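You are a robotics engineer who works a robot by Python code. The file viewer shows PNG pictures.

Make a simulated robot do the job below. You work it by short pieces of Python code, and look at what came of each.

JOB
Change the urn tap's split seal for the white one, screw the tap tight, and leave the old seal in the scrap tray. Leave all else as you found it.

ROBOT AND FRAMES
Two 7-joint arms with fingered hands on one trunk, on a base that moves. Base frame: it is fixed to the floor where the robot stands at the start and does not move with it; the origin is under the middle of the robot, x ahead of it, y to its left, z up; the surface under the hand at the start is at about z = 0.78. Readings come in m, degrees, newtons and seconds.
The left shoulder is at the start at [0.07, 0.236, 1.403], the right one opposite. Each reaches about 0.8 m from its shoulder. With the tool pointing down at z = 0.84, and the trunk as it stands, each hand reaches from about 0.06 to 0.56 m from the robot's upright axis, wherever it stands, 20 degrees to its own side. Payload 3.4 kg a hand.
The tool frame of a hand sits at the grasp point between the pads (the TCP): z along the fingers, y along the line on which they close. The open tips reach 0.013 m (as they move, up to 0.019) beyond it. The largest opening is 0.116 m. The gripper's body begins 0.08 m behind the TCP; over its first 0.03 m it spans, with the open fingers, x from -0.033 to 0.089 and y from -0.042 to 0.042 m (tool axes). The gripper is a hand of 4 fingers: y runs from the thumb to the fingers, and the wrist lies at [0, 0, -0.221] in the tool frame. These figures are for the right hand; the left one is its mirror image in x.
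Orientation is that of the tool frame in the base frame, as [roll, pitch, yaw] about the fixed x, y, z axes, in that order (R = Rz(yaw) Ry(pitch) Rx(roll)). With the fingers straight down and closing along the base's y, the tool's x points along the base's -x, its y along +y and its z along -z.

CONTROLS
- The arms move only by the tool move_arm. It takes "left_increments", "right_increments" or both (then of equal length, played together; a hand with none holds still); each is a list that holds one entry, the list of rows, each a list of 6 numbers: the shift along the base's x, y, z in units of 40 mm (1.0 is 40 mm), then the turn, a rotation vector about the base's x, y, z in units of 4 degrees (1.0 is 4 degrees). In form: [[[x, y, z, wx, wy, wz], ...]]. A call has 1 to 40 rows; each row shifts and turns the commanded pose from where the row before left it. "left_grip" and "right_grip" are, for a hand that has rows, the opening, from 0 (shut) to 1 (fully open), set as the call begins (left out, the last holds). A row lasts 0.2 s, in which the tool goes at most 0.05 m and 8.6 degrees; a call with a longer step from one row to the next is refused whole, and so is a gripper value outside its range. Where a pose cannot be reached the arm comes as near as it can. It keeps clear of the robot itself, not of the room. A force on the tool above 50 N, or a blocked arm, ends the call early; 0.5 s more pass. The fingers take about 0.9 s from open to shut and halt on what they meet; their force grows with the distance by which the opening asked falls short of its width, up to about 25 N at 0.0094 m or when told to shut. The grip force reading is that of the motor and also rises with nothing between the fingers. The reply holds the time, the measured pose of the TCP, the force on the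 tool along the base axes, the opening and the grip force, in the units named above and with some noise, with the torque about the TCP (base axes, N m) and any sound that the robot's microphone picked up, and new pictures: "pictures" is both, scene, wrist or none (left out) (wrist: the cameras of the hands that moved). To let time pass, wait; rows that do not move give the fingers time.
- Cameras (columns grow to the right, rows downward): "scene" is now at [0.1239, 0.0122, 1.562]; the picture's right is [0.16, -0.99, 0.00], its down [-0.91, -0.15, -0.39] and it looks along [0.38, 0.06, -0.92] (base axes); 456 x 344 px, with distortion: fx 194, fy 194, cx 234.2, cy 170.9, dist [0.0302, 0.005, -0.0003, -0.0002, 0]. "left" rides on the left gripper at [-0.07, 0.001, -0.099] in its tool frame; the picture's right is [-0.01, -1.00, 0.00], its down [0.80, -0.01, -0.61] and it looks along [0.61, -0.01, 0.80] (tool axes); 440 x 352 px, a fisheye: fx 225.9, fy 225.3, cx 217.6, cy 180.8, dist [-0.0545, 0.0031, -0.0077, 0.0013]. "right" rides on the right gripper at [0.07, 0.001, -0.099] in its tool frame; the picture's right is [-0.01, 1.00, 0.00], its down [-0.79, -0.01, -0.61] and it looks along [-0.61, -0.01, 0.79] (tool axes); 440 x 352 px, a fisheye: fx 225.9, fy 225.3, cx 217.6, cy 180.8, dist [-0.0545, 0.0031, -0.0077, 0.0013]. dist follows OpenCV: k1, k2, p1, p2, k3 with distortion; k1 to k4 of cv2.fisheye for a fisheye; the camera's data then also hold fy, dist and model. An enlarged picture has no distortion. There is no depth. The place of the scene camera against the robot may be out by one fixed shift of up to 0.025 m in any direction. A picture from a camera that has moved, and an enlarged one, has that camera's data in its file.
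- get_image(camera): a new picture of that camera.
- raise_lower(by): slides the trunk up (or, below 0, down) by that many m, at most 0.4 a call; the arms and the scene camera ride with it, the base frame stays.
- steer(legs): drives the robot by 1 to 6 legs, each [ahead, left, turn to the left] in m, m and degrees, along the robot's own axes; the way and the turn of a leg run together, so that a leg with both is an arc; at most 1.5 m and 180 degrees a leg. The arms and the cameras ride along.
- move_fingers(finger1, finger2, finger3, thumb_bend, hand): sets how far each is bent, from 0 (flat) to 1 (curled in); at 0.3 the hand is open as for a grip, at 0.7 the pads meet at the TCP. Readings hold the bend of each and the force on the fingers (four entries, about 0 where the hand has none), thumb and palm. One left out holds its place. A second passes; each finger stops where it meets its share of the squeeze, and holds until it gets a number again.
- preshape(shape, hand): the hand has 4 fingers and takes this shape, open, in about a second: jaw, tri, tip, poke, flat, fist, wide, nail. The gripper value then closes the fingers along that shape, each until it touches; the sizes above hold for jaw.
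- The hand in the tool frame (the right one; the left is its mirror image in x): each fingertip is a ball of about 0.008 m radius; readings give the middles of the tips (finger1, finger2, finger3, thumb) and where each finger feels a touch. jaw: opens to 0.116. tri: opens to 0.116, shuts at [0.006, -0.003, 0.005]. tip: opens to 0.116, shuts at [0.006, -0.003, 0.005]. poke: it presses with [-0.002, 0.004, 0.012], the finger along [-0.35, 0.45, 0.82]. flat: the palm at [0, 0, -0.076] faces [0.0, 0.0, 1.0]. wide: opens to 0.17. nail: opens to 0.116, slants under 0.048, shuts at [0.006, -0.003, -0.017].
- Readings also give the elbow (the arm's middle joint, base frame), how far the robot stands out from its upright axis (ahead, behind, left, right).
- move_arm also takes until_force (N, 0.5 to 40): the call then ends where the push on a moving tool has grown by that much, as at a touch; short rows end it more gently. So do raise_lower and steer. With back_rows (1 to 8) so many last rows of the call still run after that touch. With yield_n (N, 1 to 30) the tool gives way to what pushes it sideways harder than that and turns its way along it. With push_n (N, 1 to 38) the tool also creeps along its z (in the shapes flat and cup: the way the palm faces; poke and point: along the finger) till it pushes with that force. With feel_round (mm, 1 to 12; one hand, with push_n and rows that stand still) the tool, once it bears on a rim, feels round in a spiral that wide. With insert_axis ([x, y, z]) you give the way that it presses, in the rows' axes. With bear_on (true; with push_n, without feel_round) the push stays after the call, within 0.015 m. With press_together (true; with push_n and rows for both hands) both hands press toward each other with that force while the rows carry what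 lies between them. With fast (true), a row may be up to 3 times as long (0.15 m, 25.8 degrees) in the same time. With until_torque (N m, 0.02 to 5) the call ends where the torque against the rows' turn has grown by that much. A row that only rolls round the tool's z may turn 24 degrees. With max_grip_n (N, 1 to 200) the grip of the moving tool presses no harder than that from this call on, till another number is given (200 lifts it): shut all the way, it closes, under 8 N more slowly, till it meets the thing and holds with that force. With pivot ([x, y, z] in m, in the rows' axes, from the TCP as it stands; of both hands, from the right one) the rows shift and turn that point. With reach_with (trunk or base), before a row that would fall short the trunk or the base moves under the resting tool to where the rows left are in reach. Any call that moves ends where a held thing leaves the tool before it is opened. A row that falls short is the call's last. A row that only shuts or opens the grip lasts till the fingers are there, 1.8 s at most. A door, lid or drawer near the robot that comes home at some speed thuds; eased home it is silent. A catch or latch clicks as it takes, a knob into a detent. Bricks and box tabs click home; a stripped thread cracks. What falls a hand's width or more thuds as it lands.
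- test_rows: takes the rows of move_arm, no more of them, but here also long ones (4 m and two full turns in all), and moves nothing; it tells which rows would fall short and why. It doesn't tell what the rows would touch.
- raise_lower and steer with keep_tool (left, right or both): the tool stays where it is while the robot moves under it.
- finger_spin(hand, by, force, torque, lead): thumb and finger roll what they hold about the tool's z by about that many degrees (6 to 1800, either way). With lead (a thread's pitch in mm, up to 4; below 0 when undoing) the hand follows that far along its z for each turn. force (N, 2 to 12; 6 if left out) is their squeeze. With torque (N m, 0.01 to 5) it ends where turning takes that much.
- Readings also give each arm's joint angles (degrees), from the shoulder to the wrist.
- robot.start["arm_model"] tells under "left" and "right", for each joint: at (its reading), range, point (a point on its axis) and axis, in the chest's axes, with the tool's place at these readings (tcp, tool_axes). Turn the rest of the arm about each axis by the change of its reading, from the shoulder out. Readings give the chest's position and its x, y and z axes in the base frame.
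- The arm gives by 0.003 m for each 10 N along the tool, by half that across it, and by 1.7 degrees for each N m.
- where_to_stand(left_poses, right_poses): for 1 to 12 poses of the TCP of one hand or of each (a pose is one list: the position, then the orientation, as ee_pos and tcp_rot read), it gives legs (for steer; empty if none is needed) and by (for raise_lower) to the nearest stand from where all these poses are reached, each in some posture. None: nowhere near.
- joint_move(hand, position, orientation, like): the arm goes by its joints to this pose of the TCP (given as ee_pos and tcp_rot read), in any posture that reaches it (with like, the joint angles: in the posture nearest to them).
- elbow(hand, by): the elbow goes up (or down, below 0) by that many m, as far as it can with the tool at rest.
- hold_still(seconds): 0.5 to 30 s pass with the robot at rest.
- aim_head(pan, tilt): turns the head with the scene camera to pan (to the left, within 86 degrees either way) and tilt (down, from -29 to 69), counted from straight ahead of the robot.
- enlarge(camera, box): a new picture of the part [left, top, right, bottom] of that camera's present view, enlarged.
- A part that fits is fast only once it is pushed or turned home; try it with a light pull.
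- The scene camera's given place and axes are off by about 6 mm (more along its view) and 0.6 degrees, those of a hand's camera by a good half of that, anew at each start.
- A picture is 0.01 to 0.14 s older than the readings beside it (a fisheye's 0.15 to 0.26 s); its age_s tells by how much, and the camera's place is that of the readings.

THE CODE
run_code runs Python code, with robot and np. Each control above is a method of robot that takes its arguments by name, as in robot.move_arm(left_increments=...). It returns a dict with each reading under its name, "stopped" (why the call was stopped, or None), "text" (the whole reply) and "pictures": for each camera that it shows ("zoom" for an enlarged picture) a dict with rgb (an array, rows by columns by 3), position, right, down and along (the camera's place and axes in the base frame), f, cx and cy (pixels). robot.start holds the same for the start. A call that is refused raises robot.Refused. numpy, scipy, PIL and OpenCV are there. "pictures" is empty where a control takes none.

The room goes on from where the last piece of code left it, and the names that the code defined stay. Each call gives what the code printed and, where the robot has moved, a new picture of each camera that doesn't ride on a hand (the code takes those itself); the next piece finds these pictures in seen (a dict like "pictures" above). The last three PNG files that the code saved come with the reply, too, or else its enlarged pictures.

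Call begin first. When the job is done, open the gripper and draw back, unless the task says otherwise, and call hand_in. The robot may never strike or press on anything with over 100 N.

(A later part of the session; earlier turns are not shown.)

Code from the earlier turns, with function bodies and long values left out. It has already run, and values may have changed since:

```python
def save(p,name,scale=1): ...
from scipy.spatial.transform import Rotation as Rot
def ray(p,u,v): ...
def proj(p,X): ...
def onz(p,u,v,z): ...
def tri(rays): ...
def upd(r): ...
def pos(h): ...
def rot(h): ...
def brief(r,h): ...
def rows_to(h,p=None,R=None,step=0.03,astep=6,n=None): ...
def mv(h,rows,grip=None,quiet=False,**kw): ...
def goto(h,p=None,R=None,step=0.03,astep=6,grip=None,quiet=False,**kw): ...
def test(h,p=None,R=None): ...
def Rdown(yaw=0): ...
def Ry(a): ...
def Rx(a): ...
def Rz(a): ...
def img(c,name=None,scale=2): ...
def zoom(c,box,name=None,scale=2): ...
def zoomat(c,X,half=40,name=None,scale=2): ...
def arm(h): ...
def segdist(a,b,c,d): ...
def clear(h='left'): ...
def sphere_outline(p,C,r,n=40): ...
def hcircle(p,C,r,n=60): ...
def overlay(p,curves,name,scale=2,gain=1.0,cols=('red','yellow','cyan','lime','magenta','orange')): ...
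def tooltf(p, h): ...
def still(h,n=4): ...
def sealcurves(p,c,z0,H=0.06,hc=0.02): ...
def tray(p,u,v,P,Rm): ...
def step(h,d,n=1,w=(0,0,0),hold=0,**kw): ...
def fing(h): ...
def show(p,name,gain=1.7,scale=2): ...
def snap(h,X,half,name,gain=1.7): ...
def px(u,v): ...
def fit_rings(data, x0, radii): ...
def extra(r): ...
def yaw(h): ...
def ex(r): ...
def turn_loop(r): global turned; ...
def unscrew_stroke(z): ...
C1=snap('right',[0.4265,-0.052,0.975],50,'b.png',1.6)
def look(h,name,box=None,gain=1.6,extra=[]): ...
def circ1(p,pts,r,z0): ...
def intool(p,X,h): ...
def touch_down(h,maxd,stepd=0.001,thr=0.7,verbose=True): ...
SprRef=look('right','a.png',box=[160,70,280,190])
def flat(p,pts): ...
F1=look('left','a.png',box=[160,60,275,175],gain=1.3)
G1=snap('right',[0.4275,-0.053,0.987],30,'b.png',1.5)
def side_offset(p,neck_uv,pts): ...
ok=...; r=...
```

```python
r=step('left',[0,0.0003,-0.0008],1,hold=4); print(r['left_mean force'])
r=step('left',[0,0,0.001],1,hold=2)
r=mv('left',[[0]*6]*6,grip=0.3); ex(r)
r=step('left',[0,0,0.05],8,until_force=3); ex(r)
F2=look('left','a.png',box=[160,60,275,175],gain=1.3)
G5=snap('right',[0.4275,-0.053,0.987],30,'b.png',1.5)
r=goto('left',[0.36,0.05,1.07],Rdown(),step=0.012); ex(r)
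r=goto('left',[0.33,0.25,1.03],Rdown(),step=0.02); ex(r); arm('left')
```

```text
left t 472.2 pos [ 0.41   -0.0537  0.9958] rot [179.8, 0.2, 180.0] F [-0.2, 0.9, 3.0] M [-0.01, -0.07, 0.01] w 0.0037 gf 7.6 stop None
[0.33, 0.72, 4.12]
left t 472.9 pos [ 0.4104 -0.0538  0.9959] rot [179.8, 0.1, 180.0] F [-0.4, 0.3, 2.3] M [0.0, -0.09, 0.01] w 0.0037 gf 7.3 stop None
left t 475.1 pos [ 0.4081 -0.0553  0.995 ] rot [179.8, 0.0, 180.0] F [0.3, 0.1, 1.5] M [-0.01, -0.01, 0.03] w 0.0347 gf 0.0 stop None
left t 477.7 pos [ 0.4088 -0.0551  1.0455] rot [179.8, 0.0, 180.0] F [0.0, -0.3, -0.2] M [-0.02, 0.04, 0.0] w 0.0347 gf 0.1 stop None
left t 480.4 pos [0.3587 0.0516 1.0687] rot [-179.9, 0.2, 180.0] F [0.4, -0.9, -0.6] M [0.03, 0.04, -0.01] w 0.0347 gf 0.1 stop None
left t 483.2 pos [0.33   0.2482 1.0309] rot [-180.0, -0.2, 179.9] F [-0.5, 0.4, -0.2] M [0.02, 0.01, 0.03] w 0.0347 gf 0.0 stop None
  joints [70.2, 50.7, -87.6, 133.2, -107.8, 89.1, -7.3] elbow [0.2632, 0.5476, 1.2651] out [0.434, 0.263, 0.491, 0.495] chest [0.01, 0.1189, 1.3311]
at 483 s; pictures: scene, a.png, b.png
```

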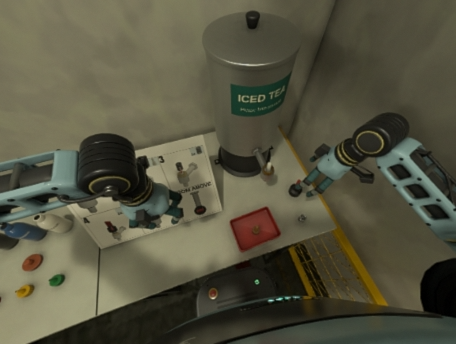

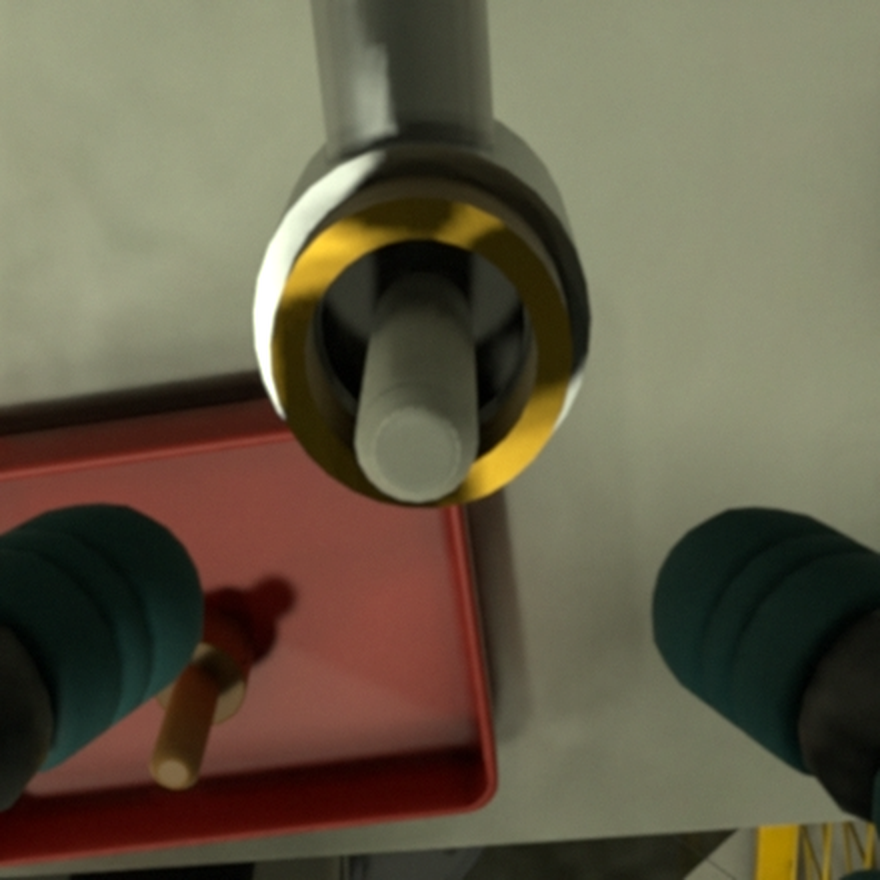

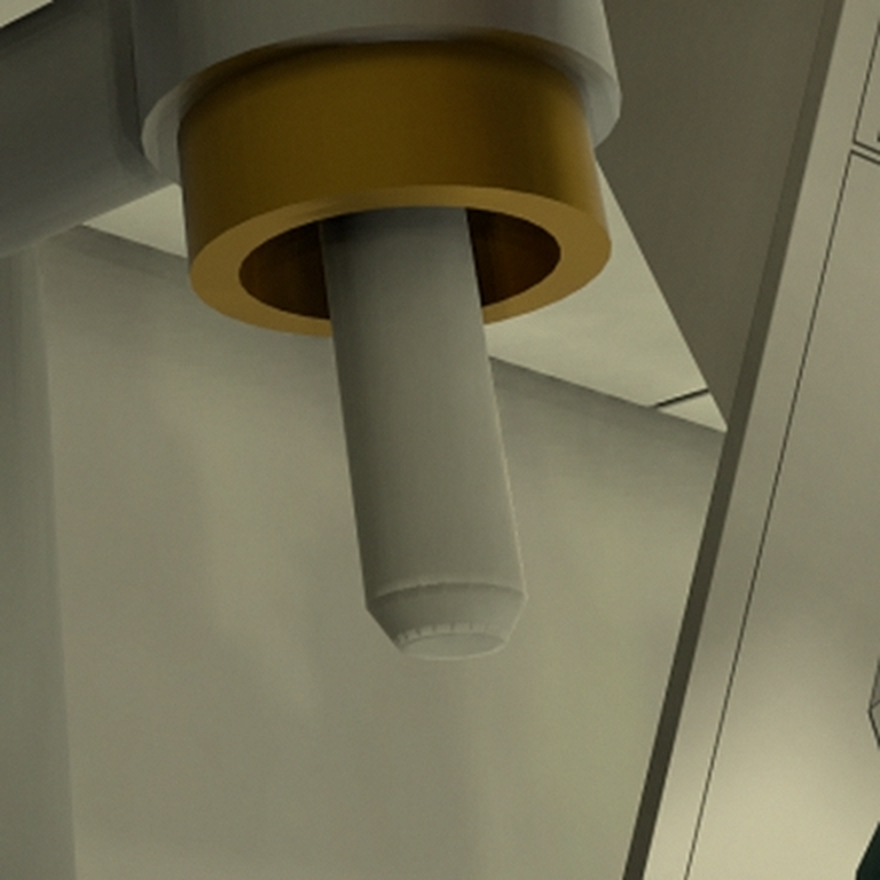

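```python
side_offset(G5,(401,263),[(451,645)])
side_offset(C1,(440,443),[(446,692)])
def sgoto(p,R,seg=0.05,aseg=20,step_=0.015,**kw):
    h='right'; p=np.array(p,float); p0=pos(h); R0_=rot(h); rv=(R*R0_.inv()).as_rotvec()
    n=int(max(1,np.ceil(np.linalg.norm(p-p0)/seg),np.ceil(np.degrees(np.linalg.norm(rv))/aseg)))
    for i in range(1,n+1):
        r=goto(h,p0+(p-p0)*i/n,Rot.from_rotvec(rv*i/n)*R0_,step=step_,quiet=True,**kw); ex(r)
        if r['stopped']: break
        if r['right_elbow'][1]<-0.305:
            r=upd(robot.elbow(hand='right',by=-0.04)); print('   elbow in',r['right_elbow'])
    brief(r,h); arm(h); return r
r=upd(robot.raise_lower(by=0.09)); brief(r,'right'); arm('right')
r=sgoto([0.335,-0.15,0.97],Rdown(),grip=0.38)
r=sgoto([0.32,-0.166,0.85],Rdown())
look('right','a.png',box=[160,70,280,190]);
```

```text
neck [ 0.4289 -0.0482  0.9745] lat dir [-0.8342  0.5515  0.    ] (lateral mm, height mm): [(-0.16, 30.3)]
neck [ 0.4263 -0.0514  0.9745] lat dir [-0.0127  0.9999  0.    ] (lateral mm, height mm): [(0.3, 29.5)]
right t 484.7 pos [ 0.3734 -0.1703  1.0695] rot [-179.8, 14.6, -135.2] F [-0.7, 0.6, 0.5] M [0.0, -0.02, -0.05] w 0.0935 gf 0.0 stop None
  joints [-15.1, 41.8, 4.0, 128.1, 48.7, -92.3, -111.7] elbow [0.0524, -0.3028, 1.218] out [0.434, 0.263, 0.491, 0.495] chest [0.0097, 0.1182, 1.4227]
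right t 488.3 pos [ 0.335  -0.1487  0.9696] rot [180.0, 0.0, 179.9] F [0.1, 0.6, 0.3] M [0.01, -0.03, -0.02] w 0.0437 gf 0.1 stop None
  joints [-14.2, 26.9, -8.6, 117.8, 23.6, -97.5, -71.0] elbow [0.0399, -0.2364, 1.1764] out [0.419, 0.263, 0.491, 0.424] chest [0.01, 0.1186, 1.4228]
right t 491.9 pos [ 0.3187 -0.1653  0.8494] rot [179.9, -0.1, 179.9] F [-0.4, -0.8, 0.1] M [-0.04, -0.02, -0.04] w 0.0437 gf 0.1 stop None
  joints [-15.2, 24.3, -12.4, 96.2, 20.1, -75.8, -76.1] elbow [0.0365, -0.2258, 1.1713] out [0.419, 0.263, 0.491, 0.41] chest [0.01, 0.1186, 1.423]
at 492 s; pictures: scene, a.png
```

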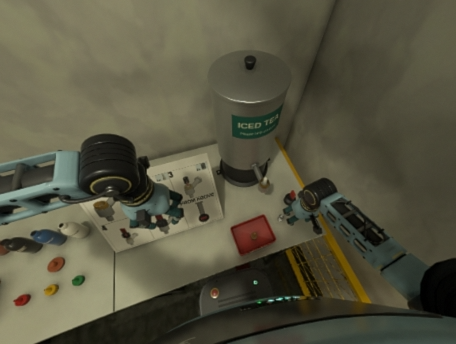

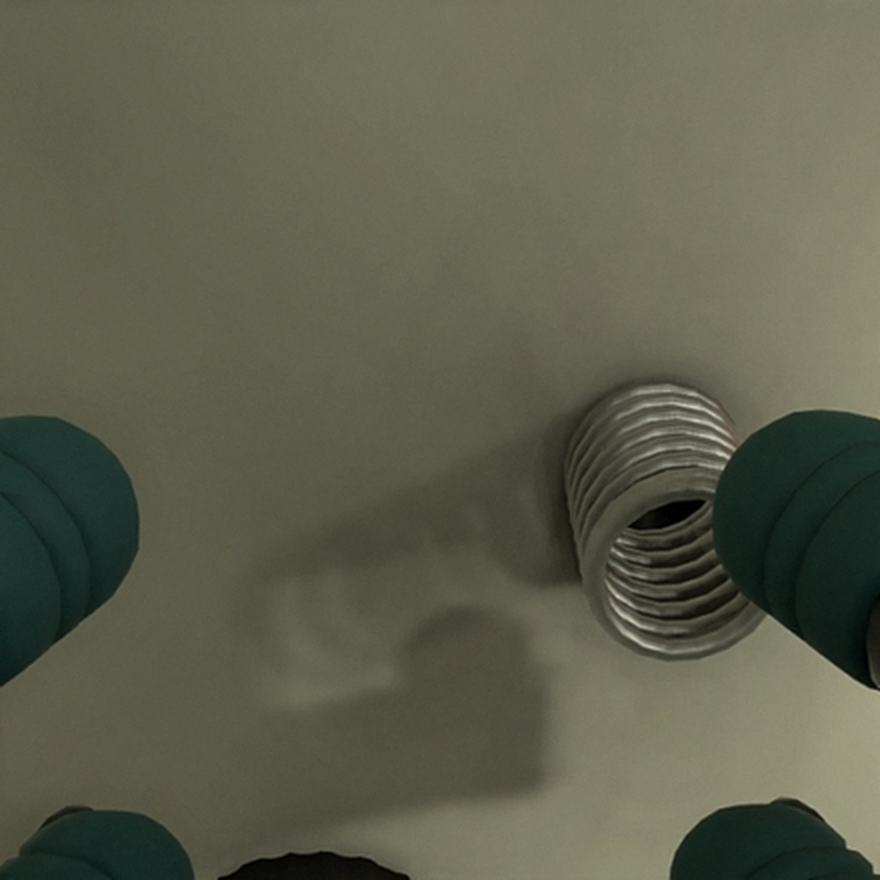

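```python
H1=look('right','a.png',box=[170,70,310,210])
r=upd(robot.hold_still(seconds=6)); print(r['robot x, y, heading'])
H2=look('right','b.png',box=[170,70,310,210])
print(np.abs(H1['rgb'].astype(float)-H2['rgb']).mean())
p=img('right')
overlay(p,[hcircle(p,[0.4096,-0.1838,z],0.0235) for z in (0.779,0.807)]+[hcircle(p,[0.301,-0.166,0.809],0.011)]+[hcircle(p,[0.298,0.007,0.805],0.0127)],'c.png',2,1.5)
```

```text
[0.0096, 0.1177, -0.5]
4.65200585399449
at 498 s; pictures: scene, a.png, b.png, c.png
```

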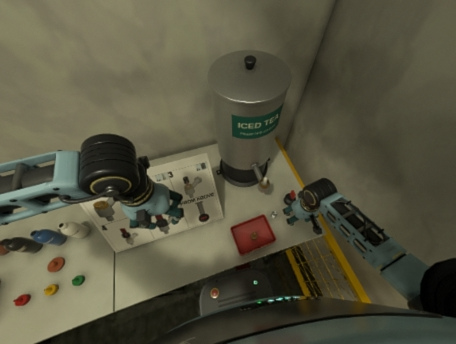

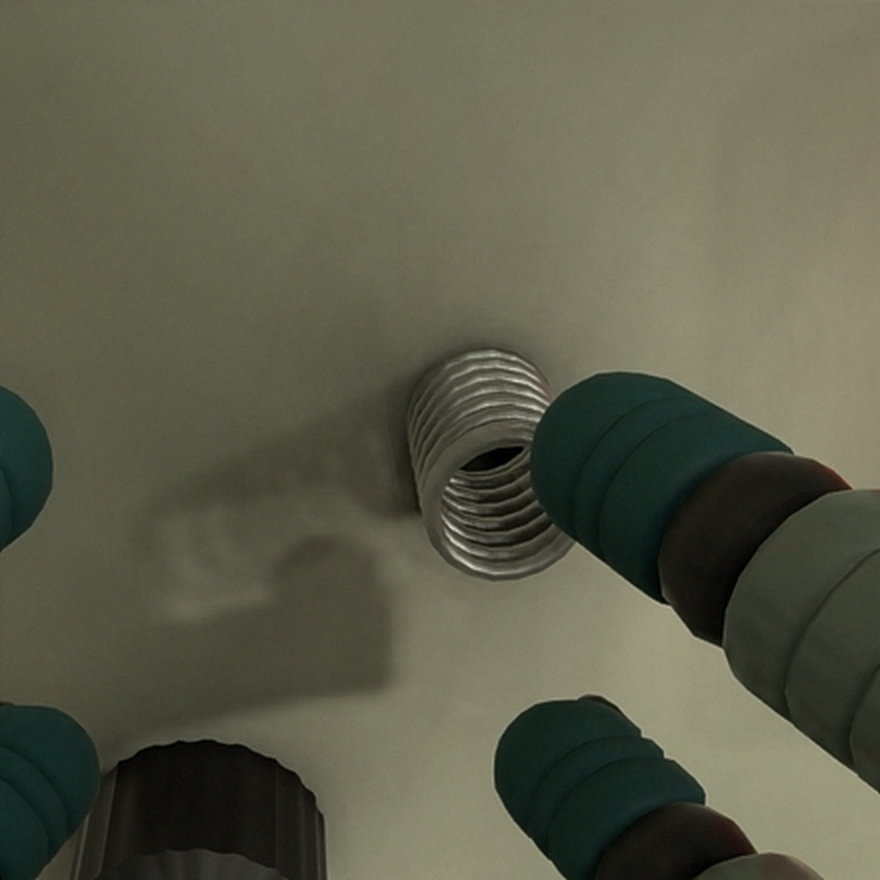

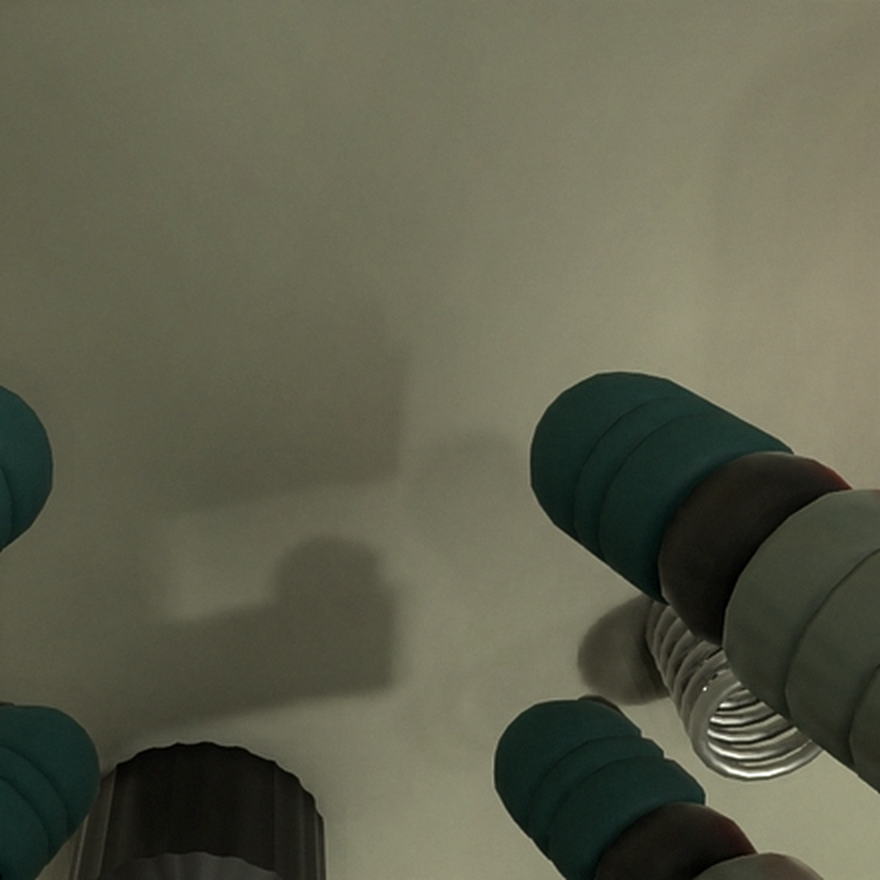

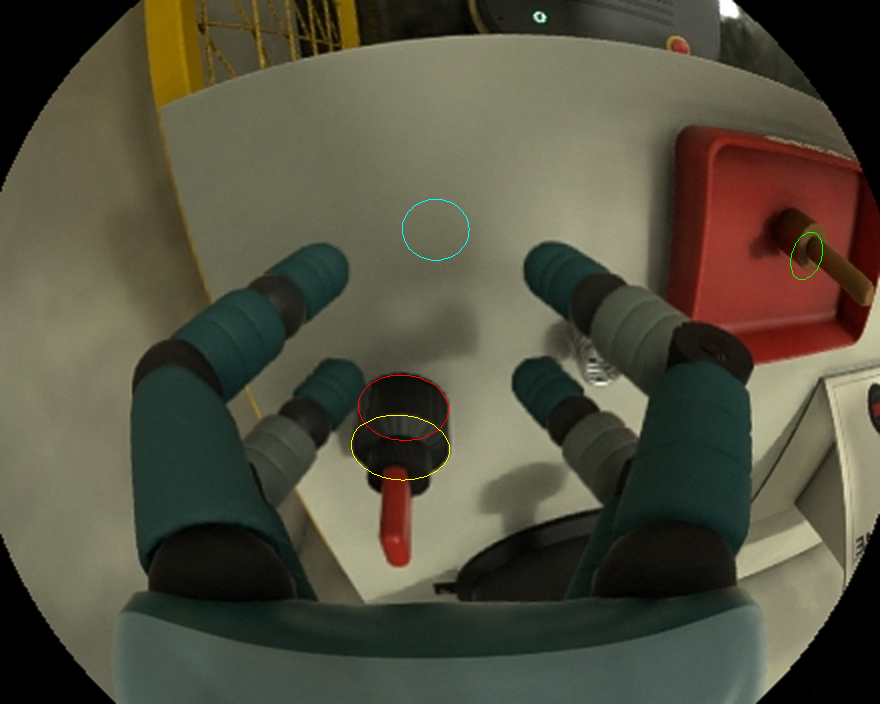

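```python
K1=zoom('scene',[235,175,315,245])
r=upd(robot.hold_still(seconds=1.0)); print(r['t'])
K2=zoom('scene',[235,175,315,245])
p=img('right')
show(K1,'a.png',1.4); show(K2,'b.png',1.4); show(p,'c.png',1.4)
print(onz(H1,*px(500,510),0.809),onz(H2,*px(755,735),0.809))
```

```text
498.9
[ 0.3231 -0.1387  0.809 ] [ 0.3605 -0.097   0.809 ]
at 499 s; pictures: scene, a.png, b.png, c.png
```

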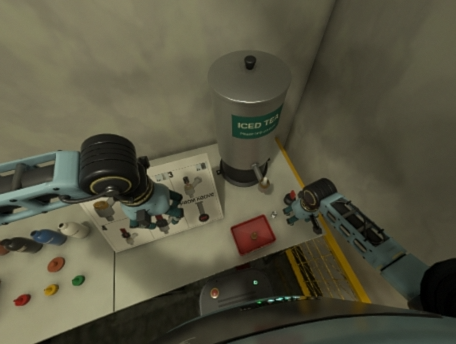

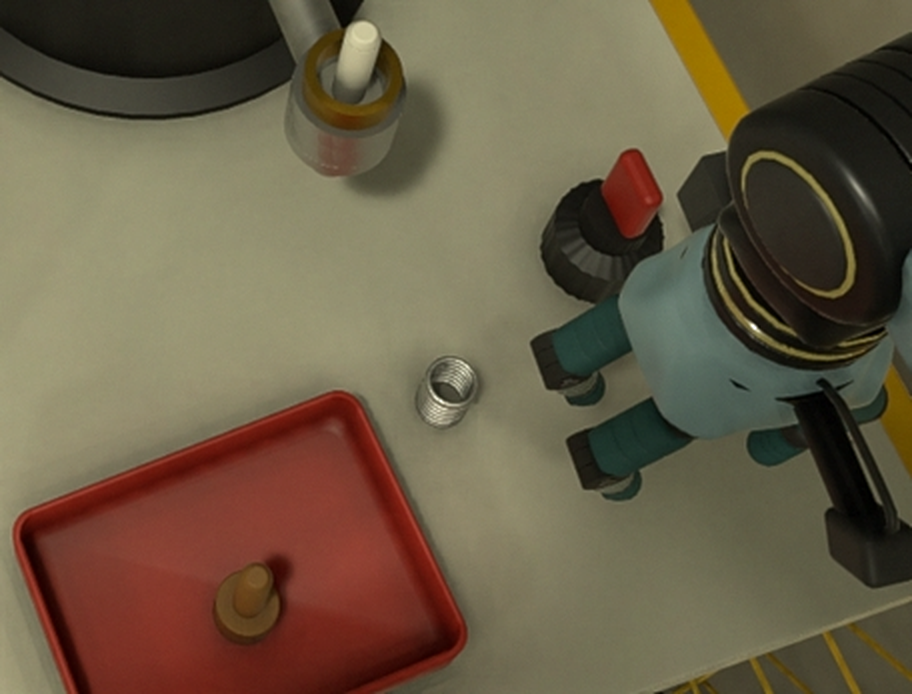

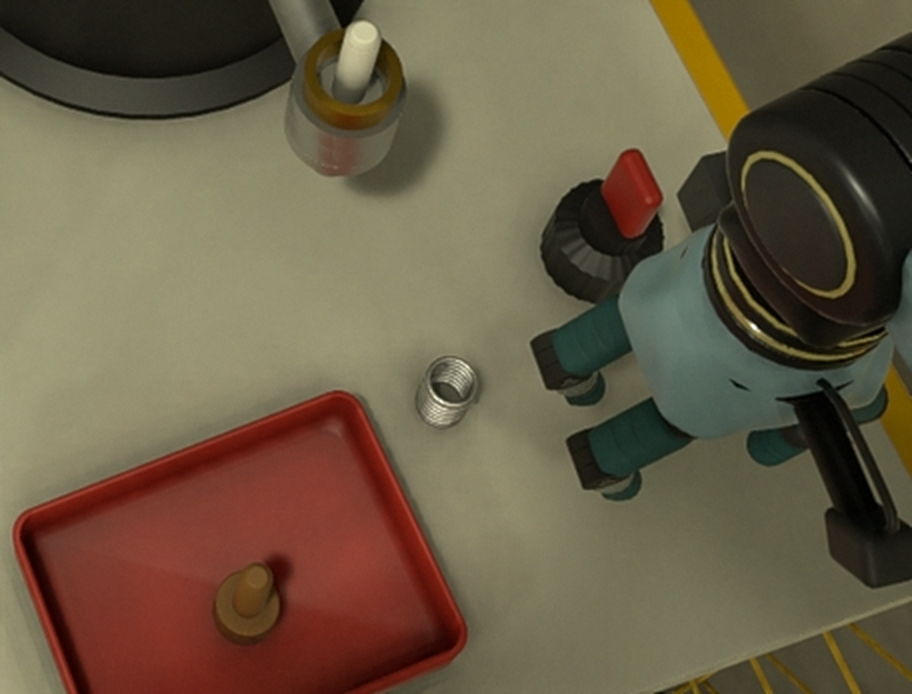

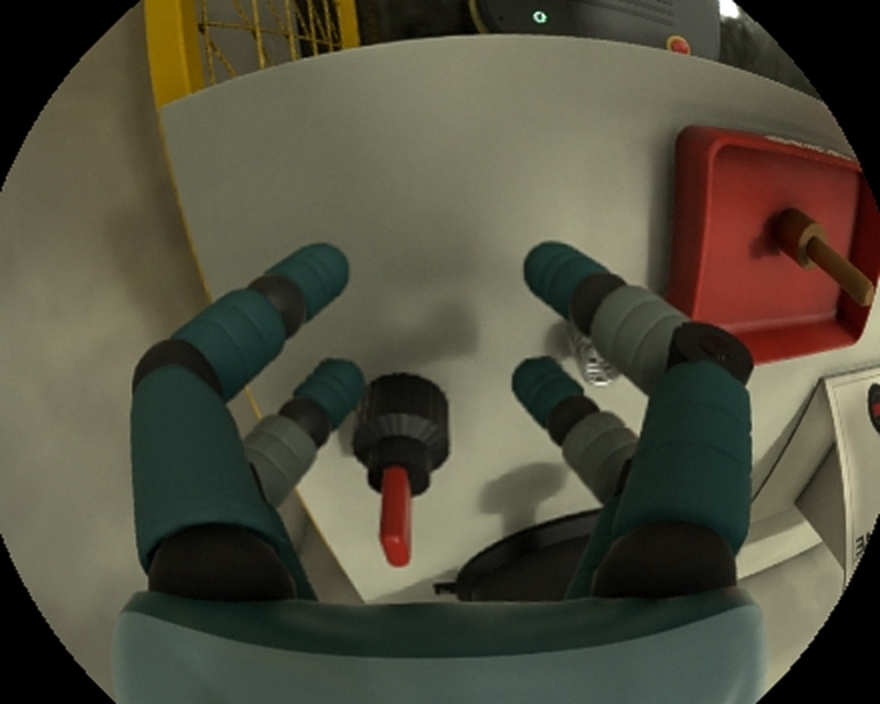

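```python
r=goto('right',[0.32,-0.135,0.852],Rdown(-90),step=0.015,astep=8,until_force=4); ex(r); arm('right')
r=goto('right',[0.3605,-0.117,0.835],Rdown(-90),step=0.008,until_force=3); ex(r); arm('right')
H3=look('right','a.png',box=[160,70,280,190])
show(zoom('scene',[235,165,315,245]),'b.png',1.4)
```

```text
right t 502.6 pos [ 0.3207 -0.1341  0.8562] rot [-179.9, -0.2, 90.4] F [-0.4, -0.6, 0.0] M [0.01, 0.02, 0.02] w 0.044 gf 0.1 stop None
  joints [-15.9, -4.9, 6.7, 97.5, -2.7, -81.2, -8.2] elbow [0.0273, -0.0962, 1.1532] out [0.419, 0.263, 0.491, 0.292] chest [0.0107, 0.1182, 1.4229]
right t 505.0 pos [ 0.362  -0.1172  0.8328] rot [-179.6, -0.1, 90.0] F [0.1, 0.2, 0.0] M [-0.03, 0.0, 0.0] w 0.044 gf 0.2 stop None
  joints [-6.8, -5.5, 5.3, 84.7, -4.9, -77.7, -5.2] elbow [0.0731, -0.0958, 1.1479] out [0.42, 0.263, 0.492, 0.293] chest [0.0112, 0.1182, 1.4229]
at 505 s; pictures: scene, a.png, b.png
```

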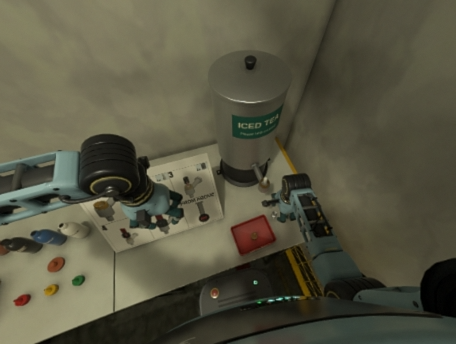

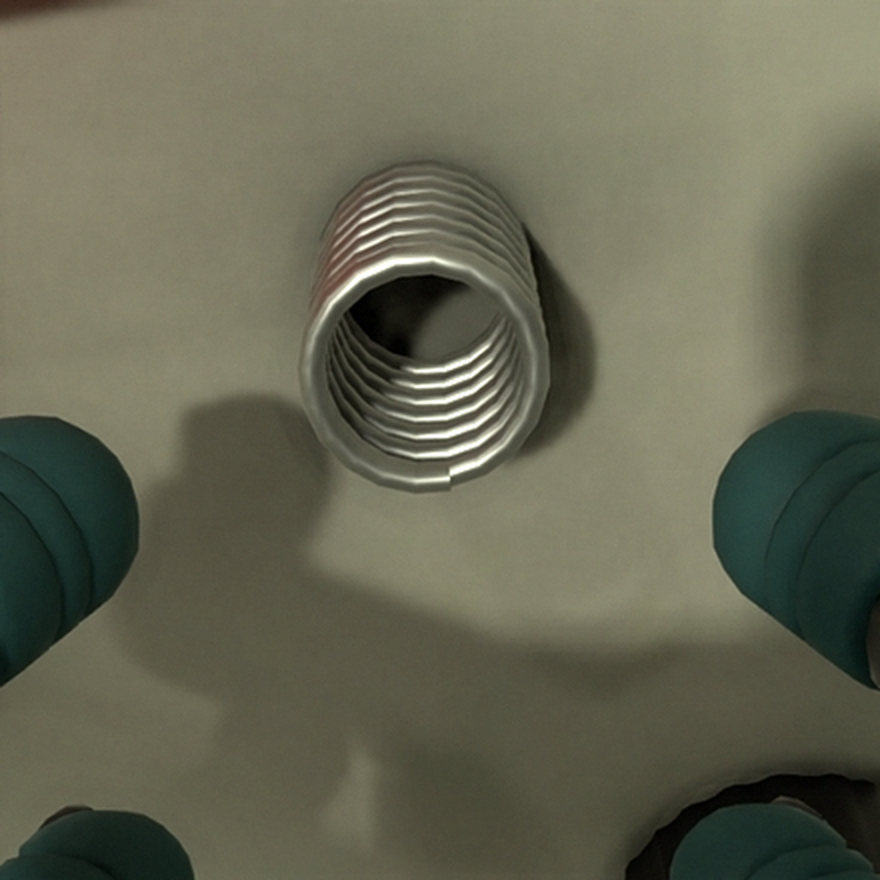

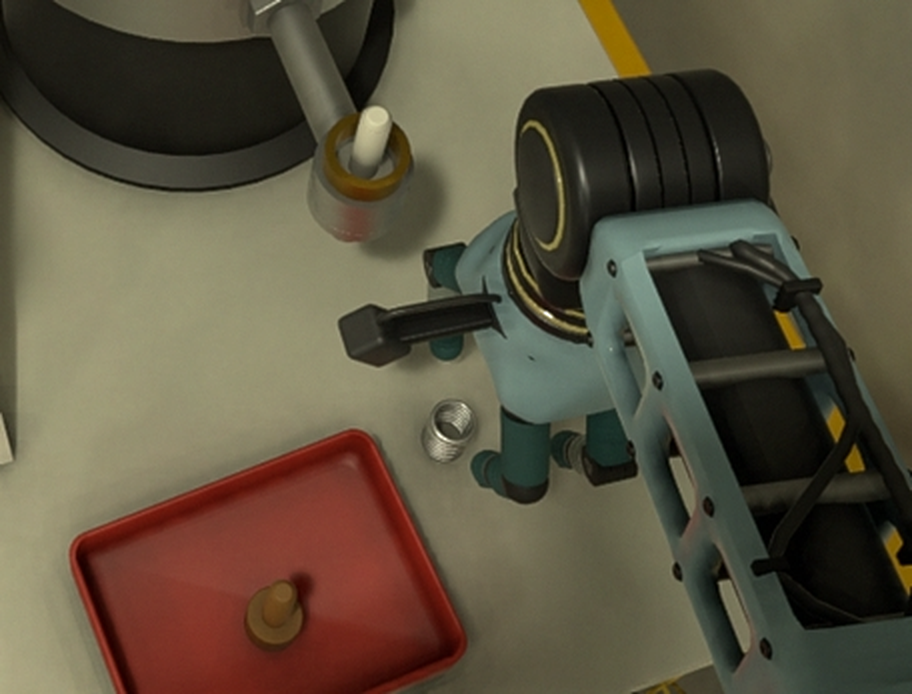

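```python
a=circ1(H3,[(300,375),(335,292),(425,256),(515,290),(550,372),(515,460),(425,492),(335,460)],0.0112,0.808); ta=intool(H3,a,'right'); print(a,ta)
b=circ1(SprRef,[(290,545),(330,445),(437,405),(545,445),(583,540),(540,640),(437,677),(335,640)],0.0112,0.808); tb=intool(SprRef,b,'right'); print(b,tb)
tgt=np.array([0.019,0.0,tb[2]])
d=rot('right').apply(ta-tgt); print(d)
r=step('right',[d[0],d[1],d[2]*0.4],3)
r=step('right',[0,0,d[2]*0.6],5,hold=1,until_force=3); ex(r)
H4=look('right','a.png',box=[160,70,280,190])
```

```text
[ 0.3616 -0.0959  0.8048] [ 0.0202 -0.0016  0.0275]
[ 0.3    -0.165   0.8078] [ 0.0187 -0.0005 -0.0012]
[-0.0018  0.0013 -0.0287]
right t 506.0 pos [ 0.3601 -0.1176  0.8215] rot [-179.7, 0.0, 90.0] F [0.0, 0.3, 0.2] M [0.02, 0.0, 0.01] w 0.044 gf 0.0 stop None
right t 507.5 pos [ 0.362  -0.1167  0.8045] rot [-179.9, 0.5, 89.9] F [-0.9, -0.2, 0.2] M [-0.01, -0.01, 0.02] w 0.044 gf 0.1 stop None
at 507 s; pictures: scene, a.png
```

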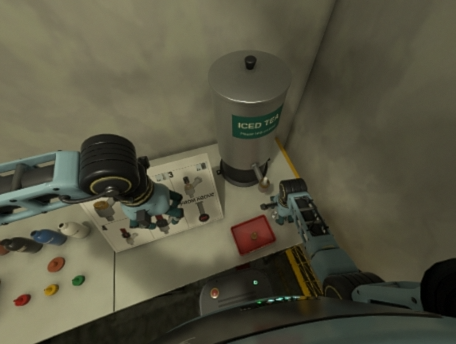

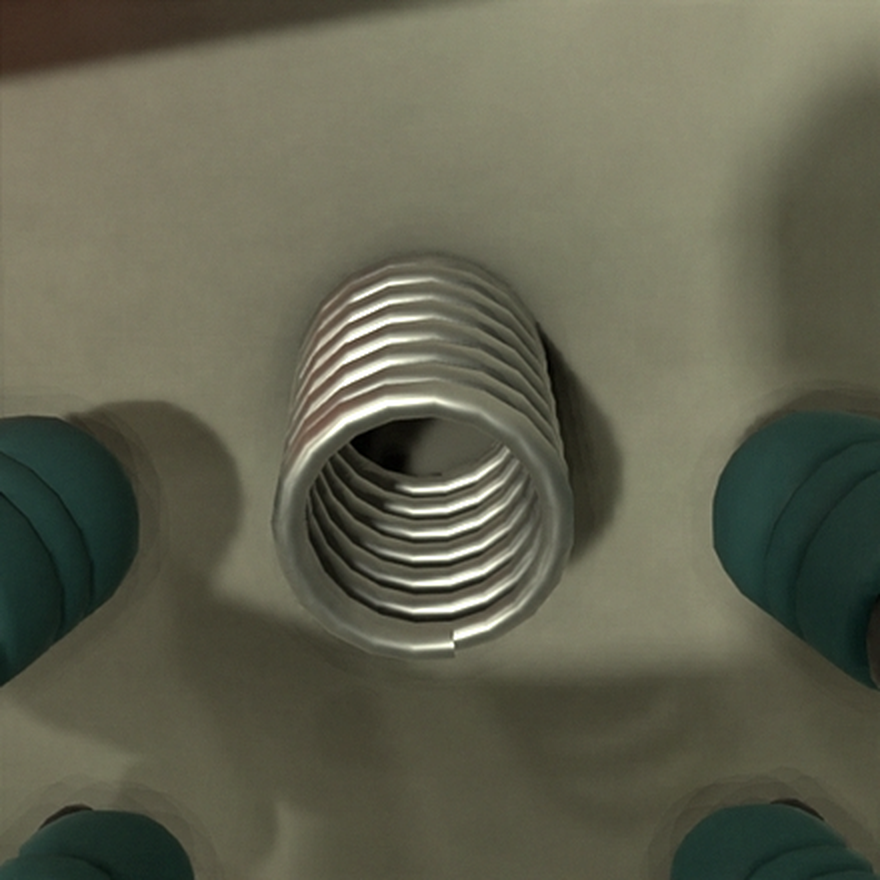

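```python
a=circ1(H4,[(273,525),(315,432),(423,392),(530,432),(574,520),(530,620),(423,658),(315,620)],0.0112,0.808); ta=intool(H4,a,'right'); print(a,ta)
d=rot('right').apply(ta-tgt); print(d)
r=step('right',d,2,hold=2)
H5=look('right','a.png',box=[160,70,280,190])
```

```text
[ 0.3609 -0.0972  0.8047] [ 0.0185 -0.0025 -0.0009]
[-0.0025 -0.0005 -0.0003]
right t 508.3 pos [ 0.3574 -0.1174  0.8038] rot [-180.0, 0.5, 89.9] F [-0.1, -0.5, -0.5] M [0.0, -0.03, 0.04] w 0.044 gf 0.1 stop None
at 508 s; pictures: scene, a.png
```

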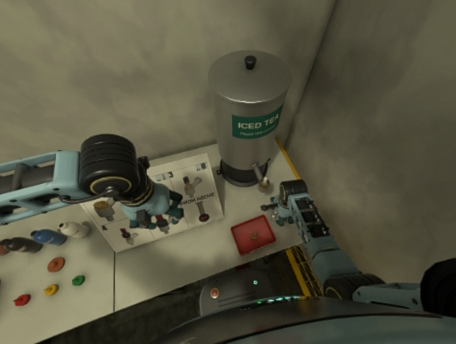

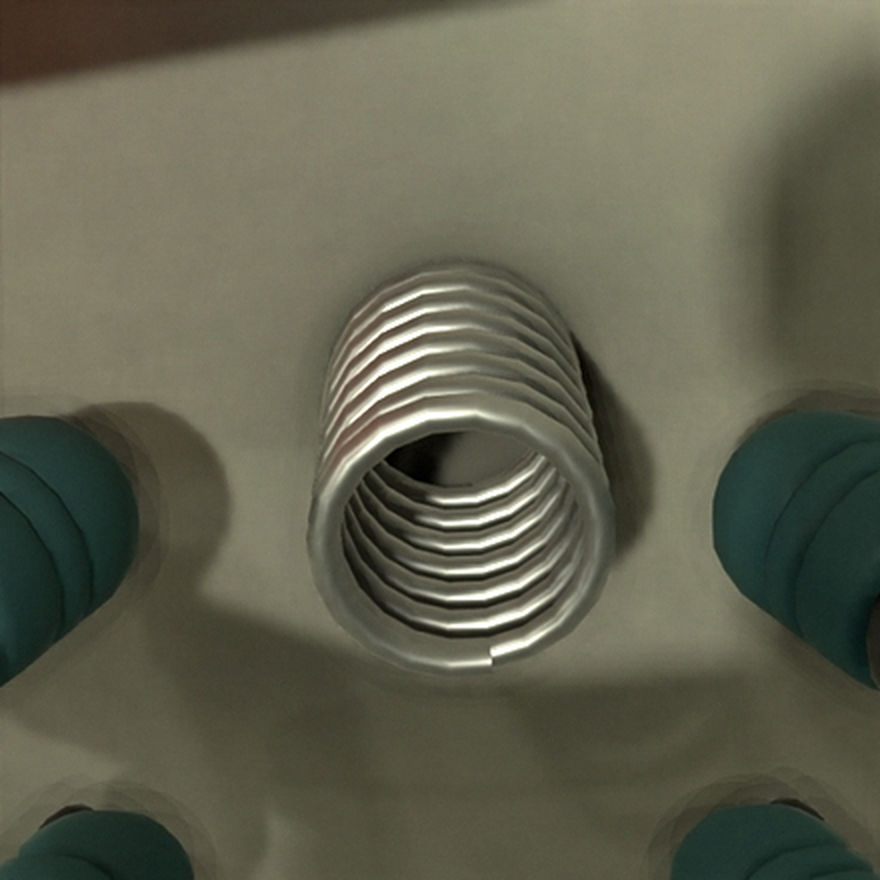

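```python
CAMT={'right':np.array([0.0697,0.0,-0.0995]),'left':np.array([-0.0697,0.0,-0.0995])}
def intool(p,X,h): return p['R'].inv().apply(np.array(X)-p['position'])+CAMT[h]
tb=intool(SprRef,b,'right'); print('ref',tb)
print('tips mid',intool(H5,(ray(H5,*px(426,520))[0]+ray(H5,*px(426,520))[1]*0.116),'right'))
a=circ1(H5,[(307,541),(350,446),(461,406),(570,446),(615,537),(570,636),(461,675),(350,636)],0.0112,0.808); ta=intool(H5,a,'right'); print(a,ta)
tgt=tb+np.array([0,-0.0006,-0.001])
d=rot('right').apply(ta-tgt); print(d)
r=step('right',d,2,hold=2)
H6=look('right','a.png',box=[160,70,280,190])
```

```text
ref [ 0.0197  0.0007 -0.0006]
tips mid [ 0.0192 -0.0001  0.0049]
[ 0.3604 -0.097   0.8049] [ 0.0204  0.0024 -0.0023]
[0.0023 0.0007 0.0007]
right t 509.2 pos [ 0.3608 -0.1161  0.8047] rot [-180.0, 0.5, 89.9] F [0.3, 0.8, 0.4] M [-0.02, 0.0, 0.0] w 0.044 gf 0.0 stop None
at 509 s; pictures: scene, a.png
```

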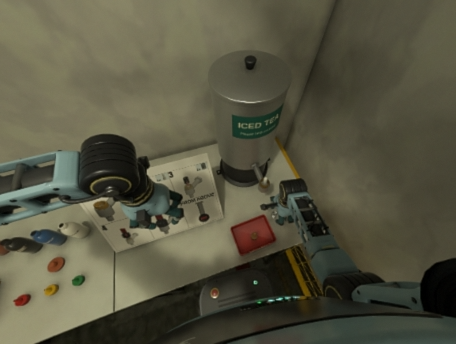

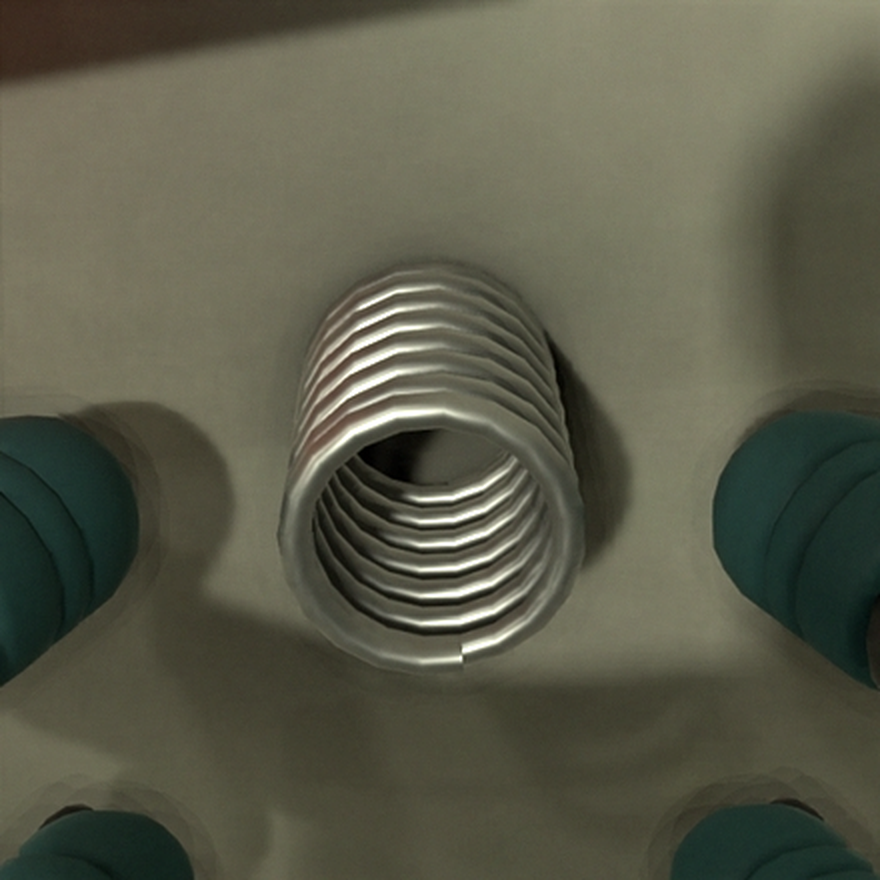

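```python
r=step('right',[0.0002,0.002,0.003],2,hold=2)
H7=look('right','a.png',box=[160,70,280,190])
r=mv('right',[[0]*6]*14,grip=0,max_grip_n=7); fing('right'); print(r['right_mean force']); ex(r)
H8=look('right','b.png',box=[160,70,280,190])
if min(r['right_finger forces'][0],r['right_finger forces'][4])>2:
    r=step('right',[0,0,0.02],5,hold=1); fing('right'); ex(r)
    H9=look('right','c.png',box=[160,70,280,190])
```

```text
right t 510.1 pos [ 0.3619 -0.115   0.8066] rot [-180.0, 0.5, 89.9] F [-0.4, -0.2, 0.4] M [-0.03, -0.01, 0.0] w 0.044 gf 0.0 stop None
right t 514.1 pos [ 0.3619 -0.115   0.8065] rot [-180.0, 0.5, 89.9] F [0.3, 0.1, -0.3] M [0.0, 0.03, -0.01] w 0.0105 gf 7.3 stop None
  tips [[0.0185, 0.017, 0.0035], [-0.0194, 0.0074, 0.0051], [-0.0197, -0.0039, 0.0047], [0.0185, -0.0152, 0.0031]] ff [6.2, 0.1, 0.0, 0.0, 6.2, 0.0] [('right_touch', [[0.0178, 0.0121, 0.0041], None, None, [0.0191, -0.0089, 0.0041]])]
[0.03, -0.05, 0.14]
right t 515.6 pos [ 0.3612 -0.1151  0.8288] rot [-180.0, 0.5, 89.9] F [-0.7, 0.1, -0.3] M [0.01, -0.02, 0.0] w 0.0105 gf 7.1 stop None
  tips [[0.0185, 0.017, 0.0035], [-0.0194, 0.0074, 0.0051], [-0.0197, -0.0039, 0.0047], [0.0185, -0.0152, 0.0031]] ff [6.3, 0.1, 0.0, 0.0, 6.2, 0.1] [('right_touch', [[0.018, 0.0123, 0.0041], None, None, [0.0192, -0.009, 0.0044]])]
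at 516 s; pictures: scene, a.png, b.png, c.png
```

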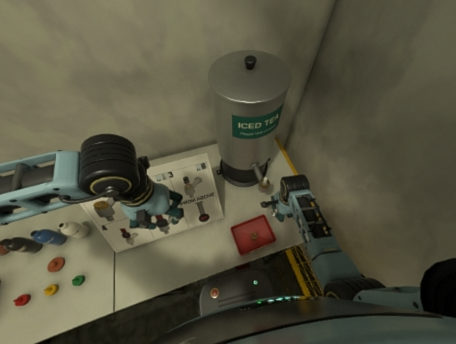

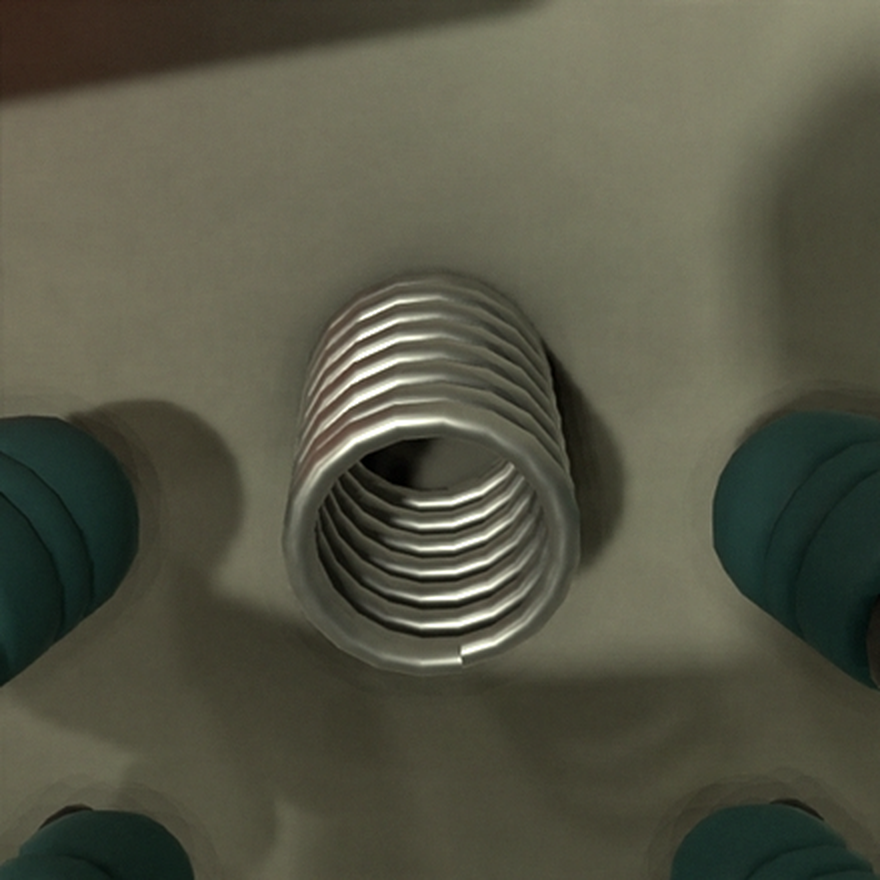

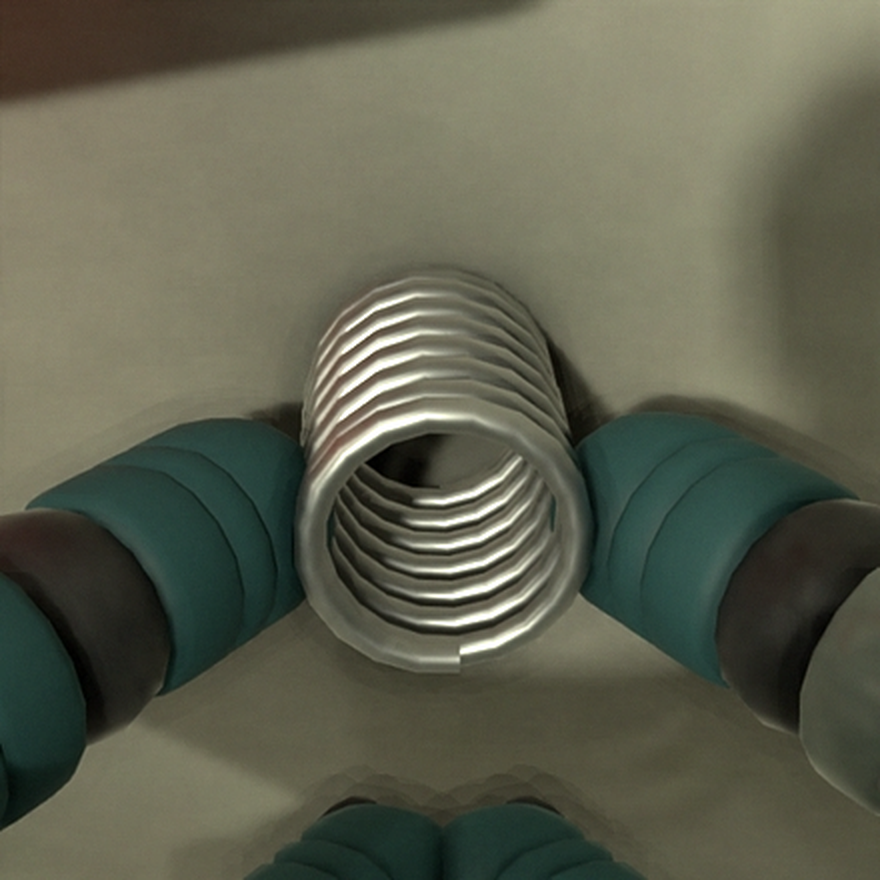

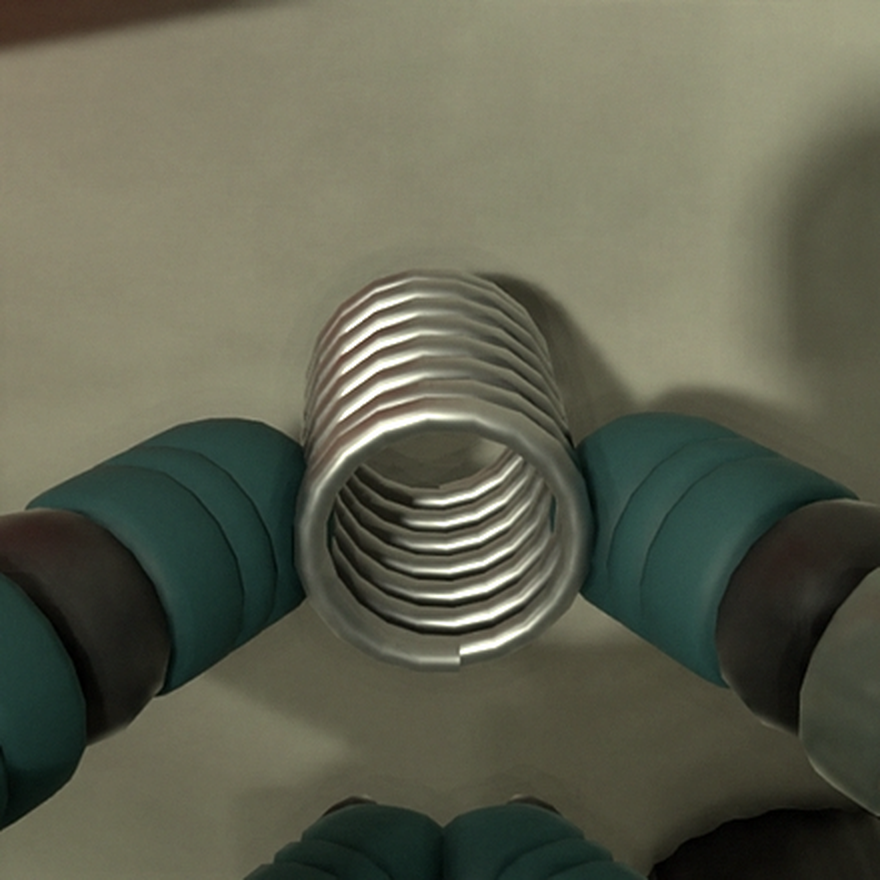

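```python
r=goto('right',[0.325,-0.12,0.86],Rdown(-90),step=0.01); ex(r)
r=goto('right',[0.335,-0.11,0.97],Rdown(-45),step=0.015); ex(r); arm('right')
r=sgoto([0.39,-0.08,1.055],Rdown())
r=sgoto([0.447,-0.054,1.055],Rdown()); fing('right')
RL=Rz(90)*Ry(25)*Rdown()
print(RL.apply([0,0,1]),RL.apply([-0.07,0,-0.099]))
RL=Rz(90)*Ry(25)*Rdown() if RL.apply([0,0,1])[1]<0 else Rz(90)*Ry(-25)*Rdown()
test('left',[0.39,0.115,1.02],RL)
look('right','a.png',box=[160,70,280,190]);
```

```text
right t 517.2 pos [ 0.3245 -0.1225  0.8587] rot [-179.7, -0.1, 90.0] F [-0.2, -0.3, -0.4] M [-0.02, 0.05, 0.03] w 0.0105 gf 6.5 stop None
right t 519.4 pos [ 0.3343 -0.1092  0.9718] rot [180.0, 0.1, 135.0] F [-0.2, 0.5, -0.2] M [0.0, 0.0, 0.01] w 0.0088 gf 7.0 stop None
  joints [-15.0, 6.8, -5.4, 118.7, 5.3, -102.8, -37.2] elbow [0.0335, -0.1483, 1.1555] out [0.419, 0.263, 0.492, 0.317] chest [0.0108, 0.118, 1.4231]
right t 522.9 pos [ 0.3925 -0.0801  1.0536] rot [180.0, 0.1, -180.0] F [0.5, 0.2, -0.6] M [-0.01, -0.02, 0.01] w 0.0099 gf 6.8 stop None
  joints [7.3, 21.5, -19.5, 117.8, 25.3, -115.2, -60.8] elbow [0.1314, -0.2077, 1.1714] out [0.435, 0.263, 0.492, 0.394] chest [0.0112, 0.1179, 1.4229]
right t 525.1 pos [ 0.4475 -0.0546  1.054 ] rot [-179.6, 0.2, -179.8] F [0.3, -0.2, -0.4] M [0.01, 0.03, 0.0] w 0.0099 gf 6.8 stop None
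  joints [21.8, 21.6, -29.7, 104.2, 30.4, -111.2, -55.6] elbow [0.1949, -0.2065, 1.1901] out [0.49, 0.263, 0.492, 0.394] chest [0.0107, 0.1192, 1.4219]
  tips [[0.0188, 0.0162, 0.0045], [-0.0194, 0.0074, 0.0051], [-0.0197, -0.0039, 0.0047], [0.0185, -0.0161, 0.0037]] ff [6.5, 0.0, 0.0, 0.1, 6.5, 0.0] [('right_touch', [[0.0191, 0.011, 0.0037], None, None, [0.0184, -0.0105, 0.004]])]
[-0.     -0.4226 -0.9063] [0.     0.1053 0.0601]
every row is in reach
left fingertips at the last pose, as now bent (base frame): [[0.364, 0.128, 1.008], [0.365, 0.094, 1.024], [0.415, 0.094, 1.024], [0.415, 0.128, 1.008]]
at 525 s; pictures: scene, a.png
```

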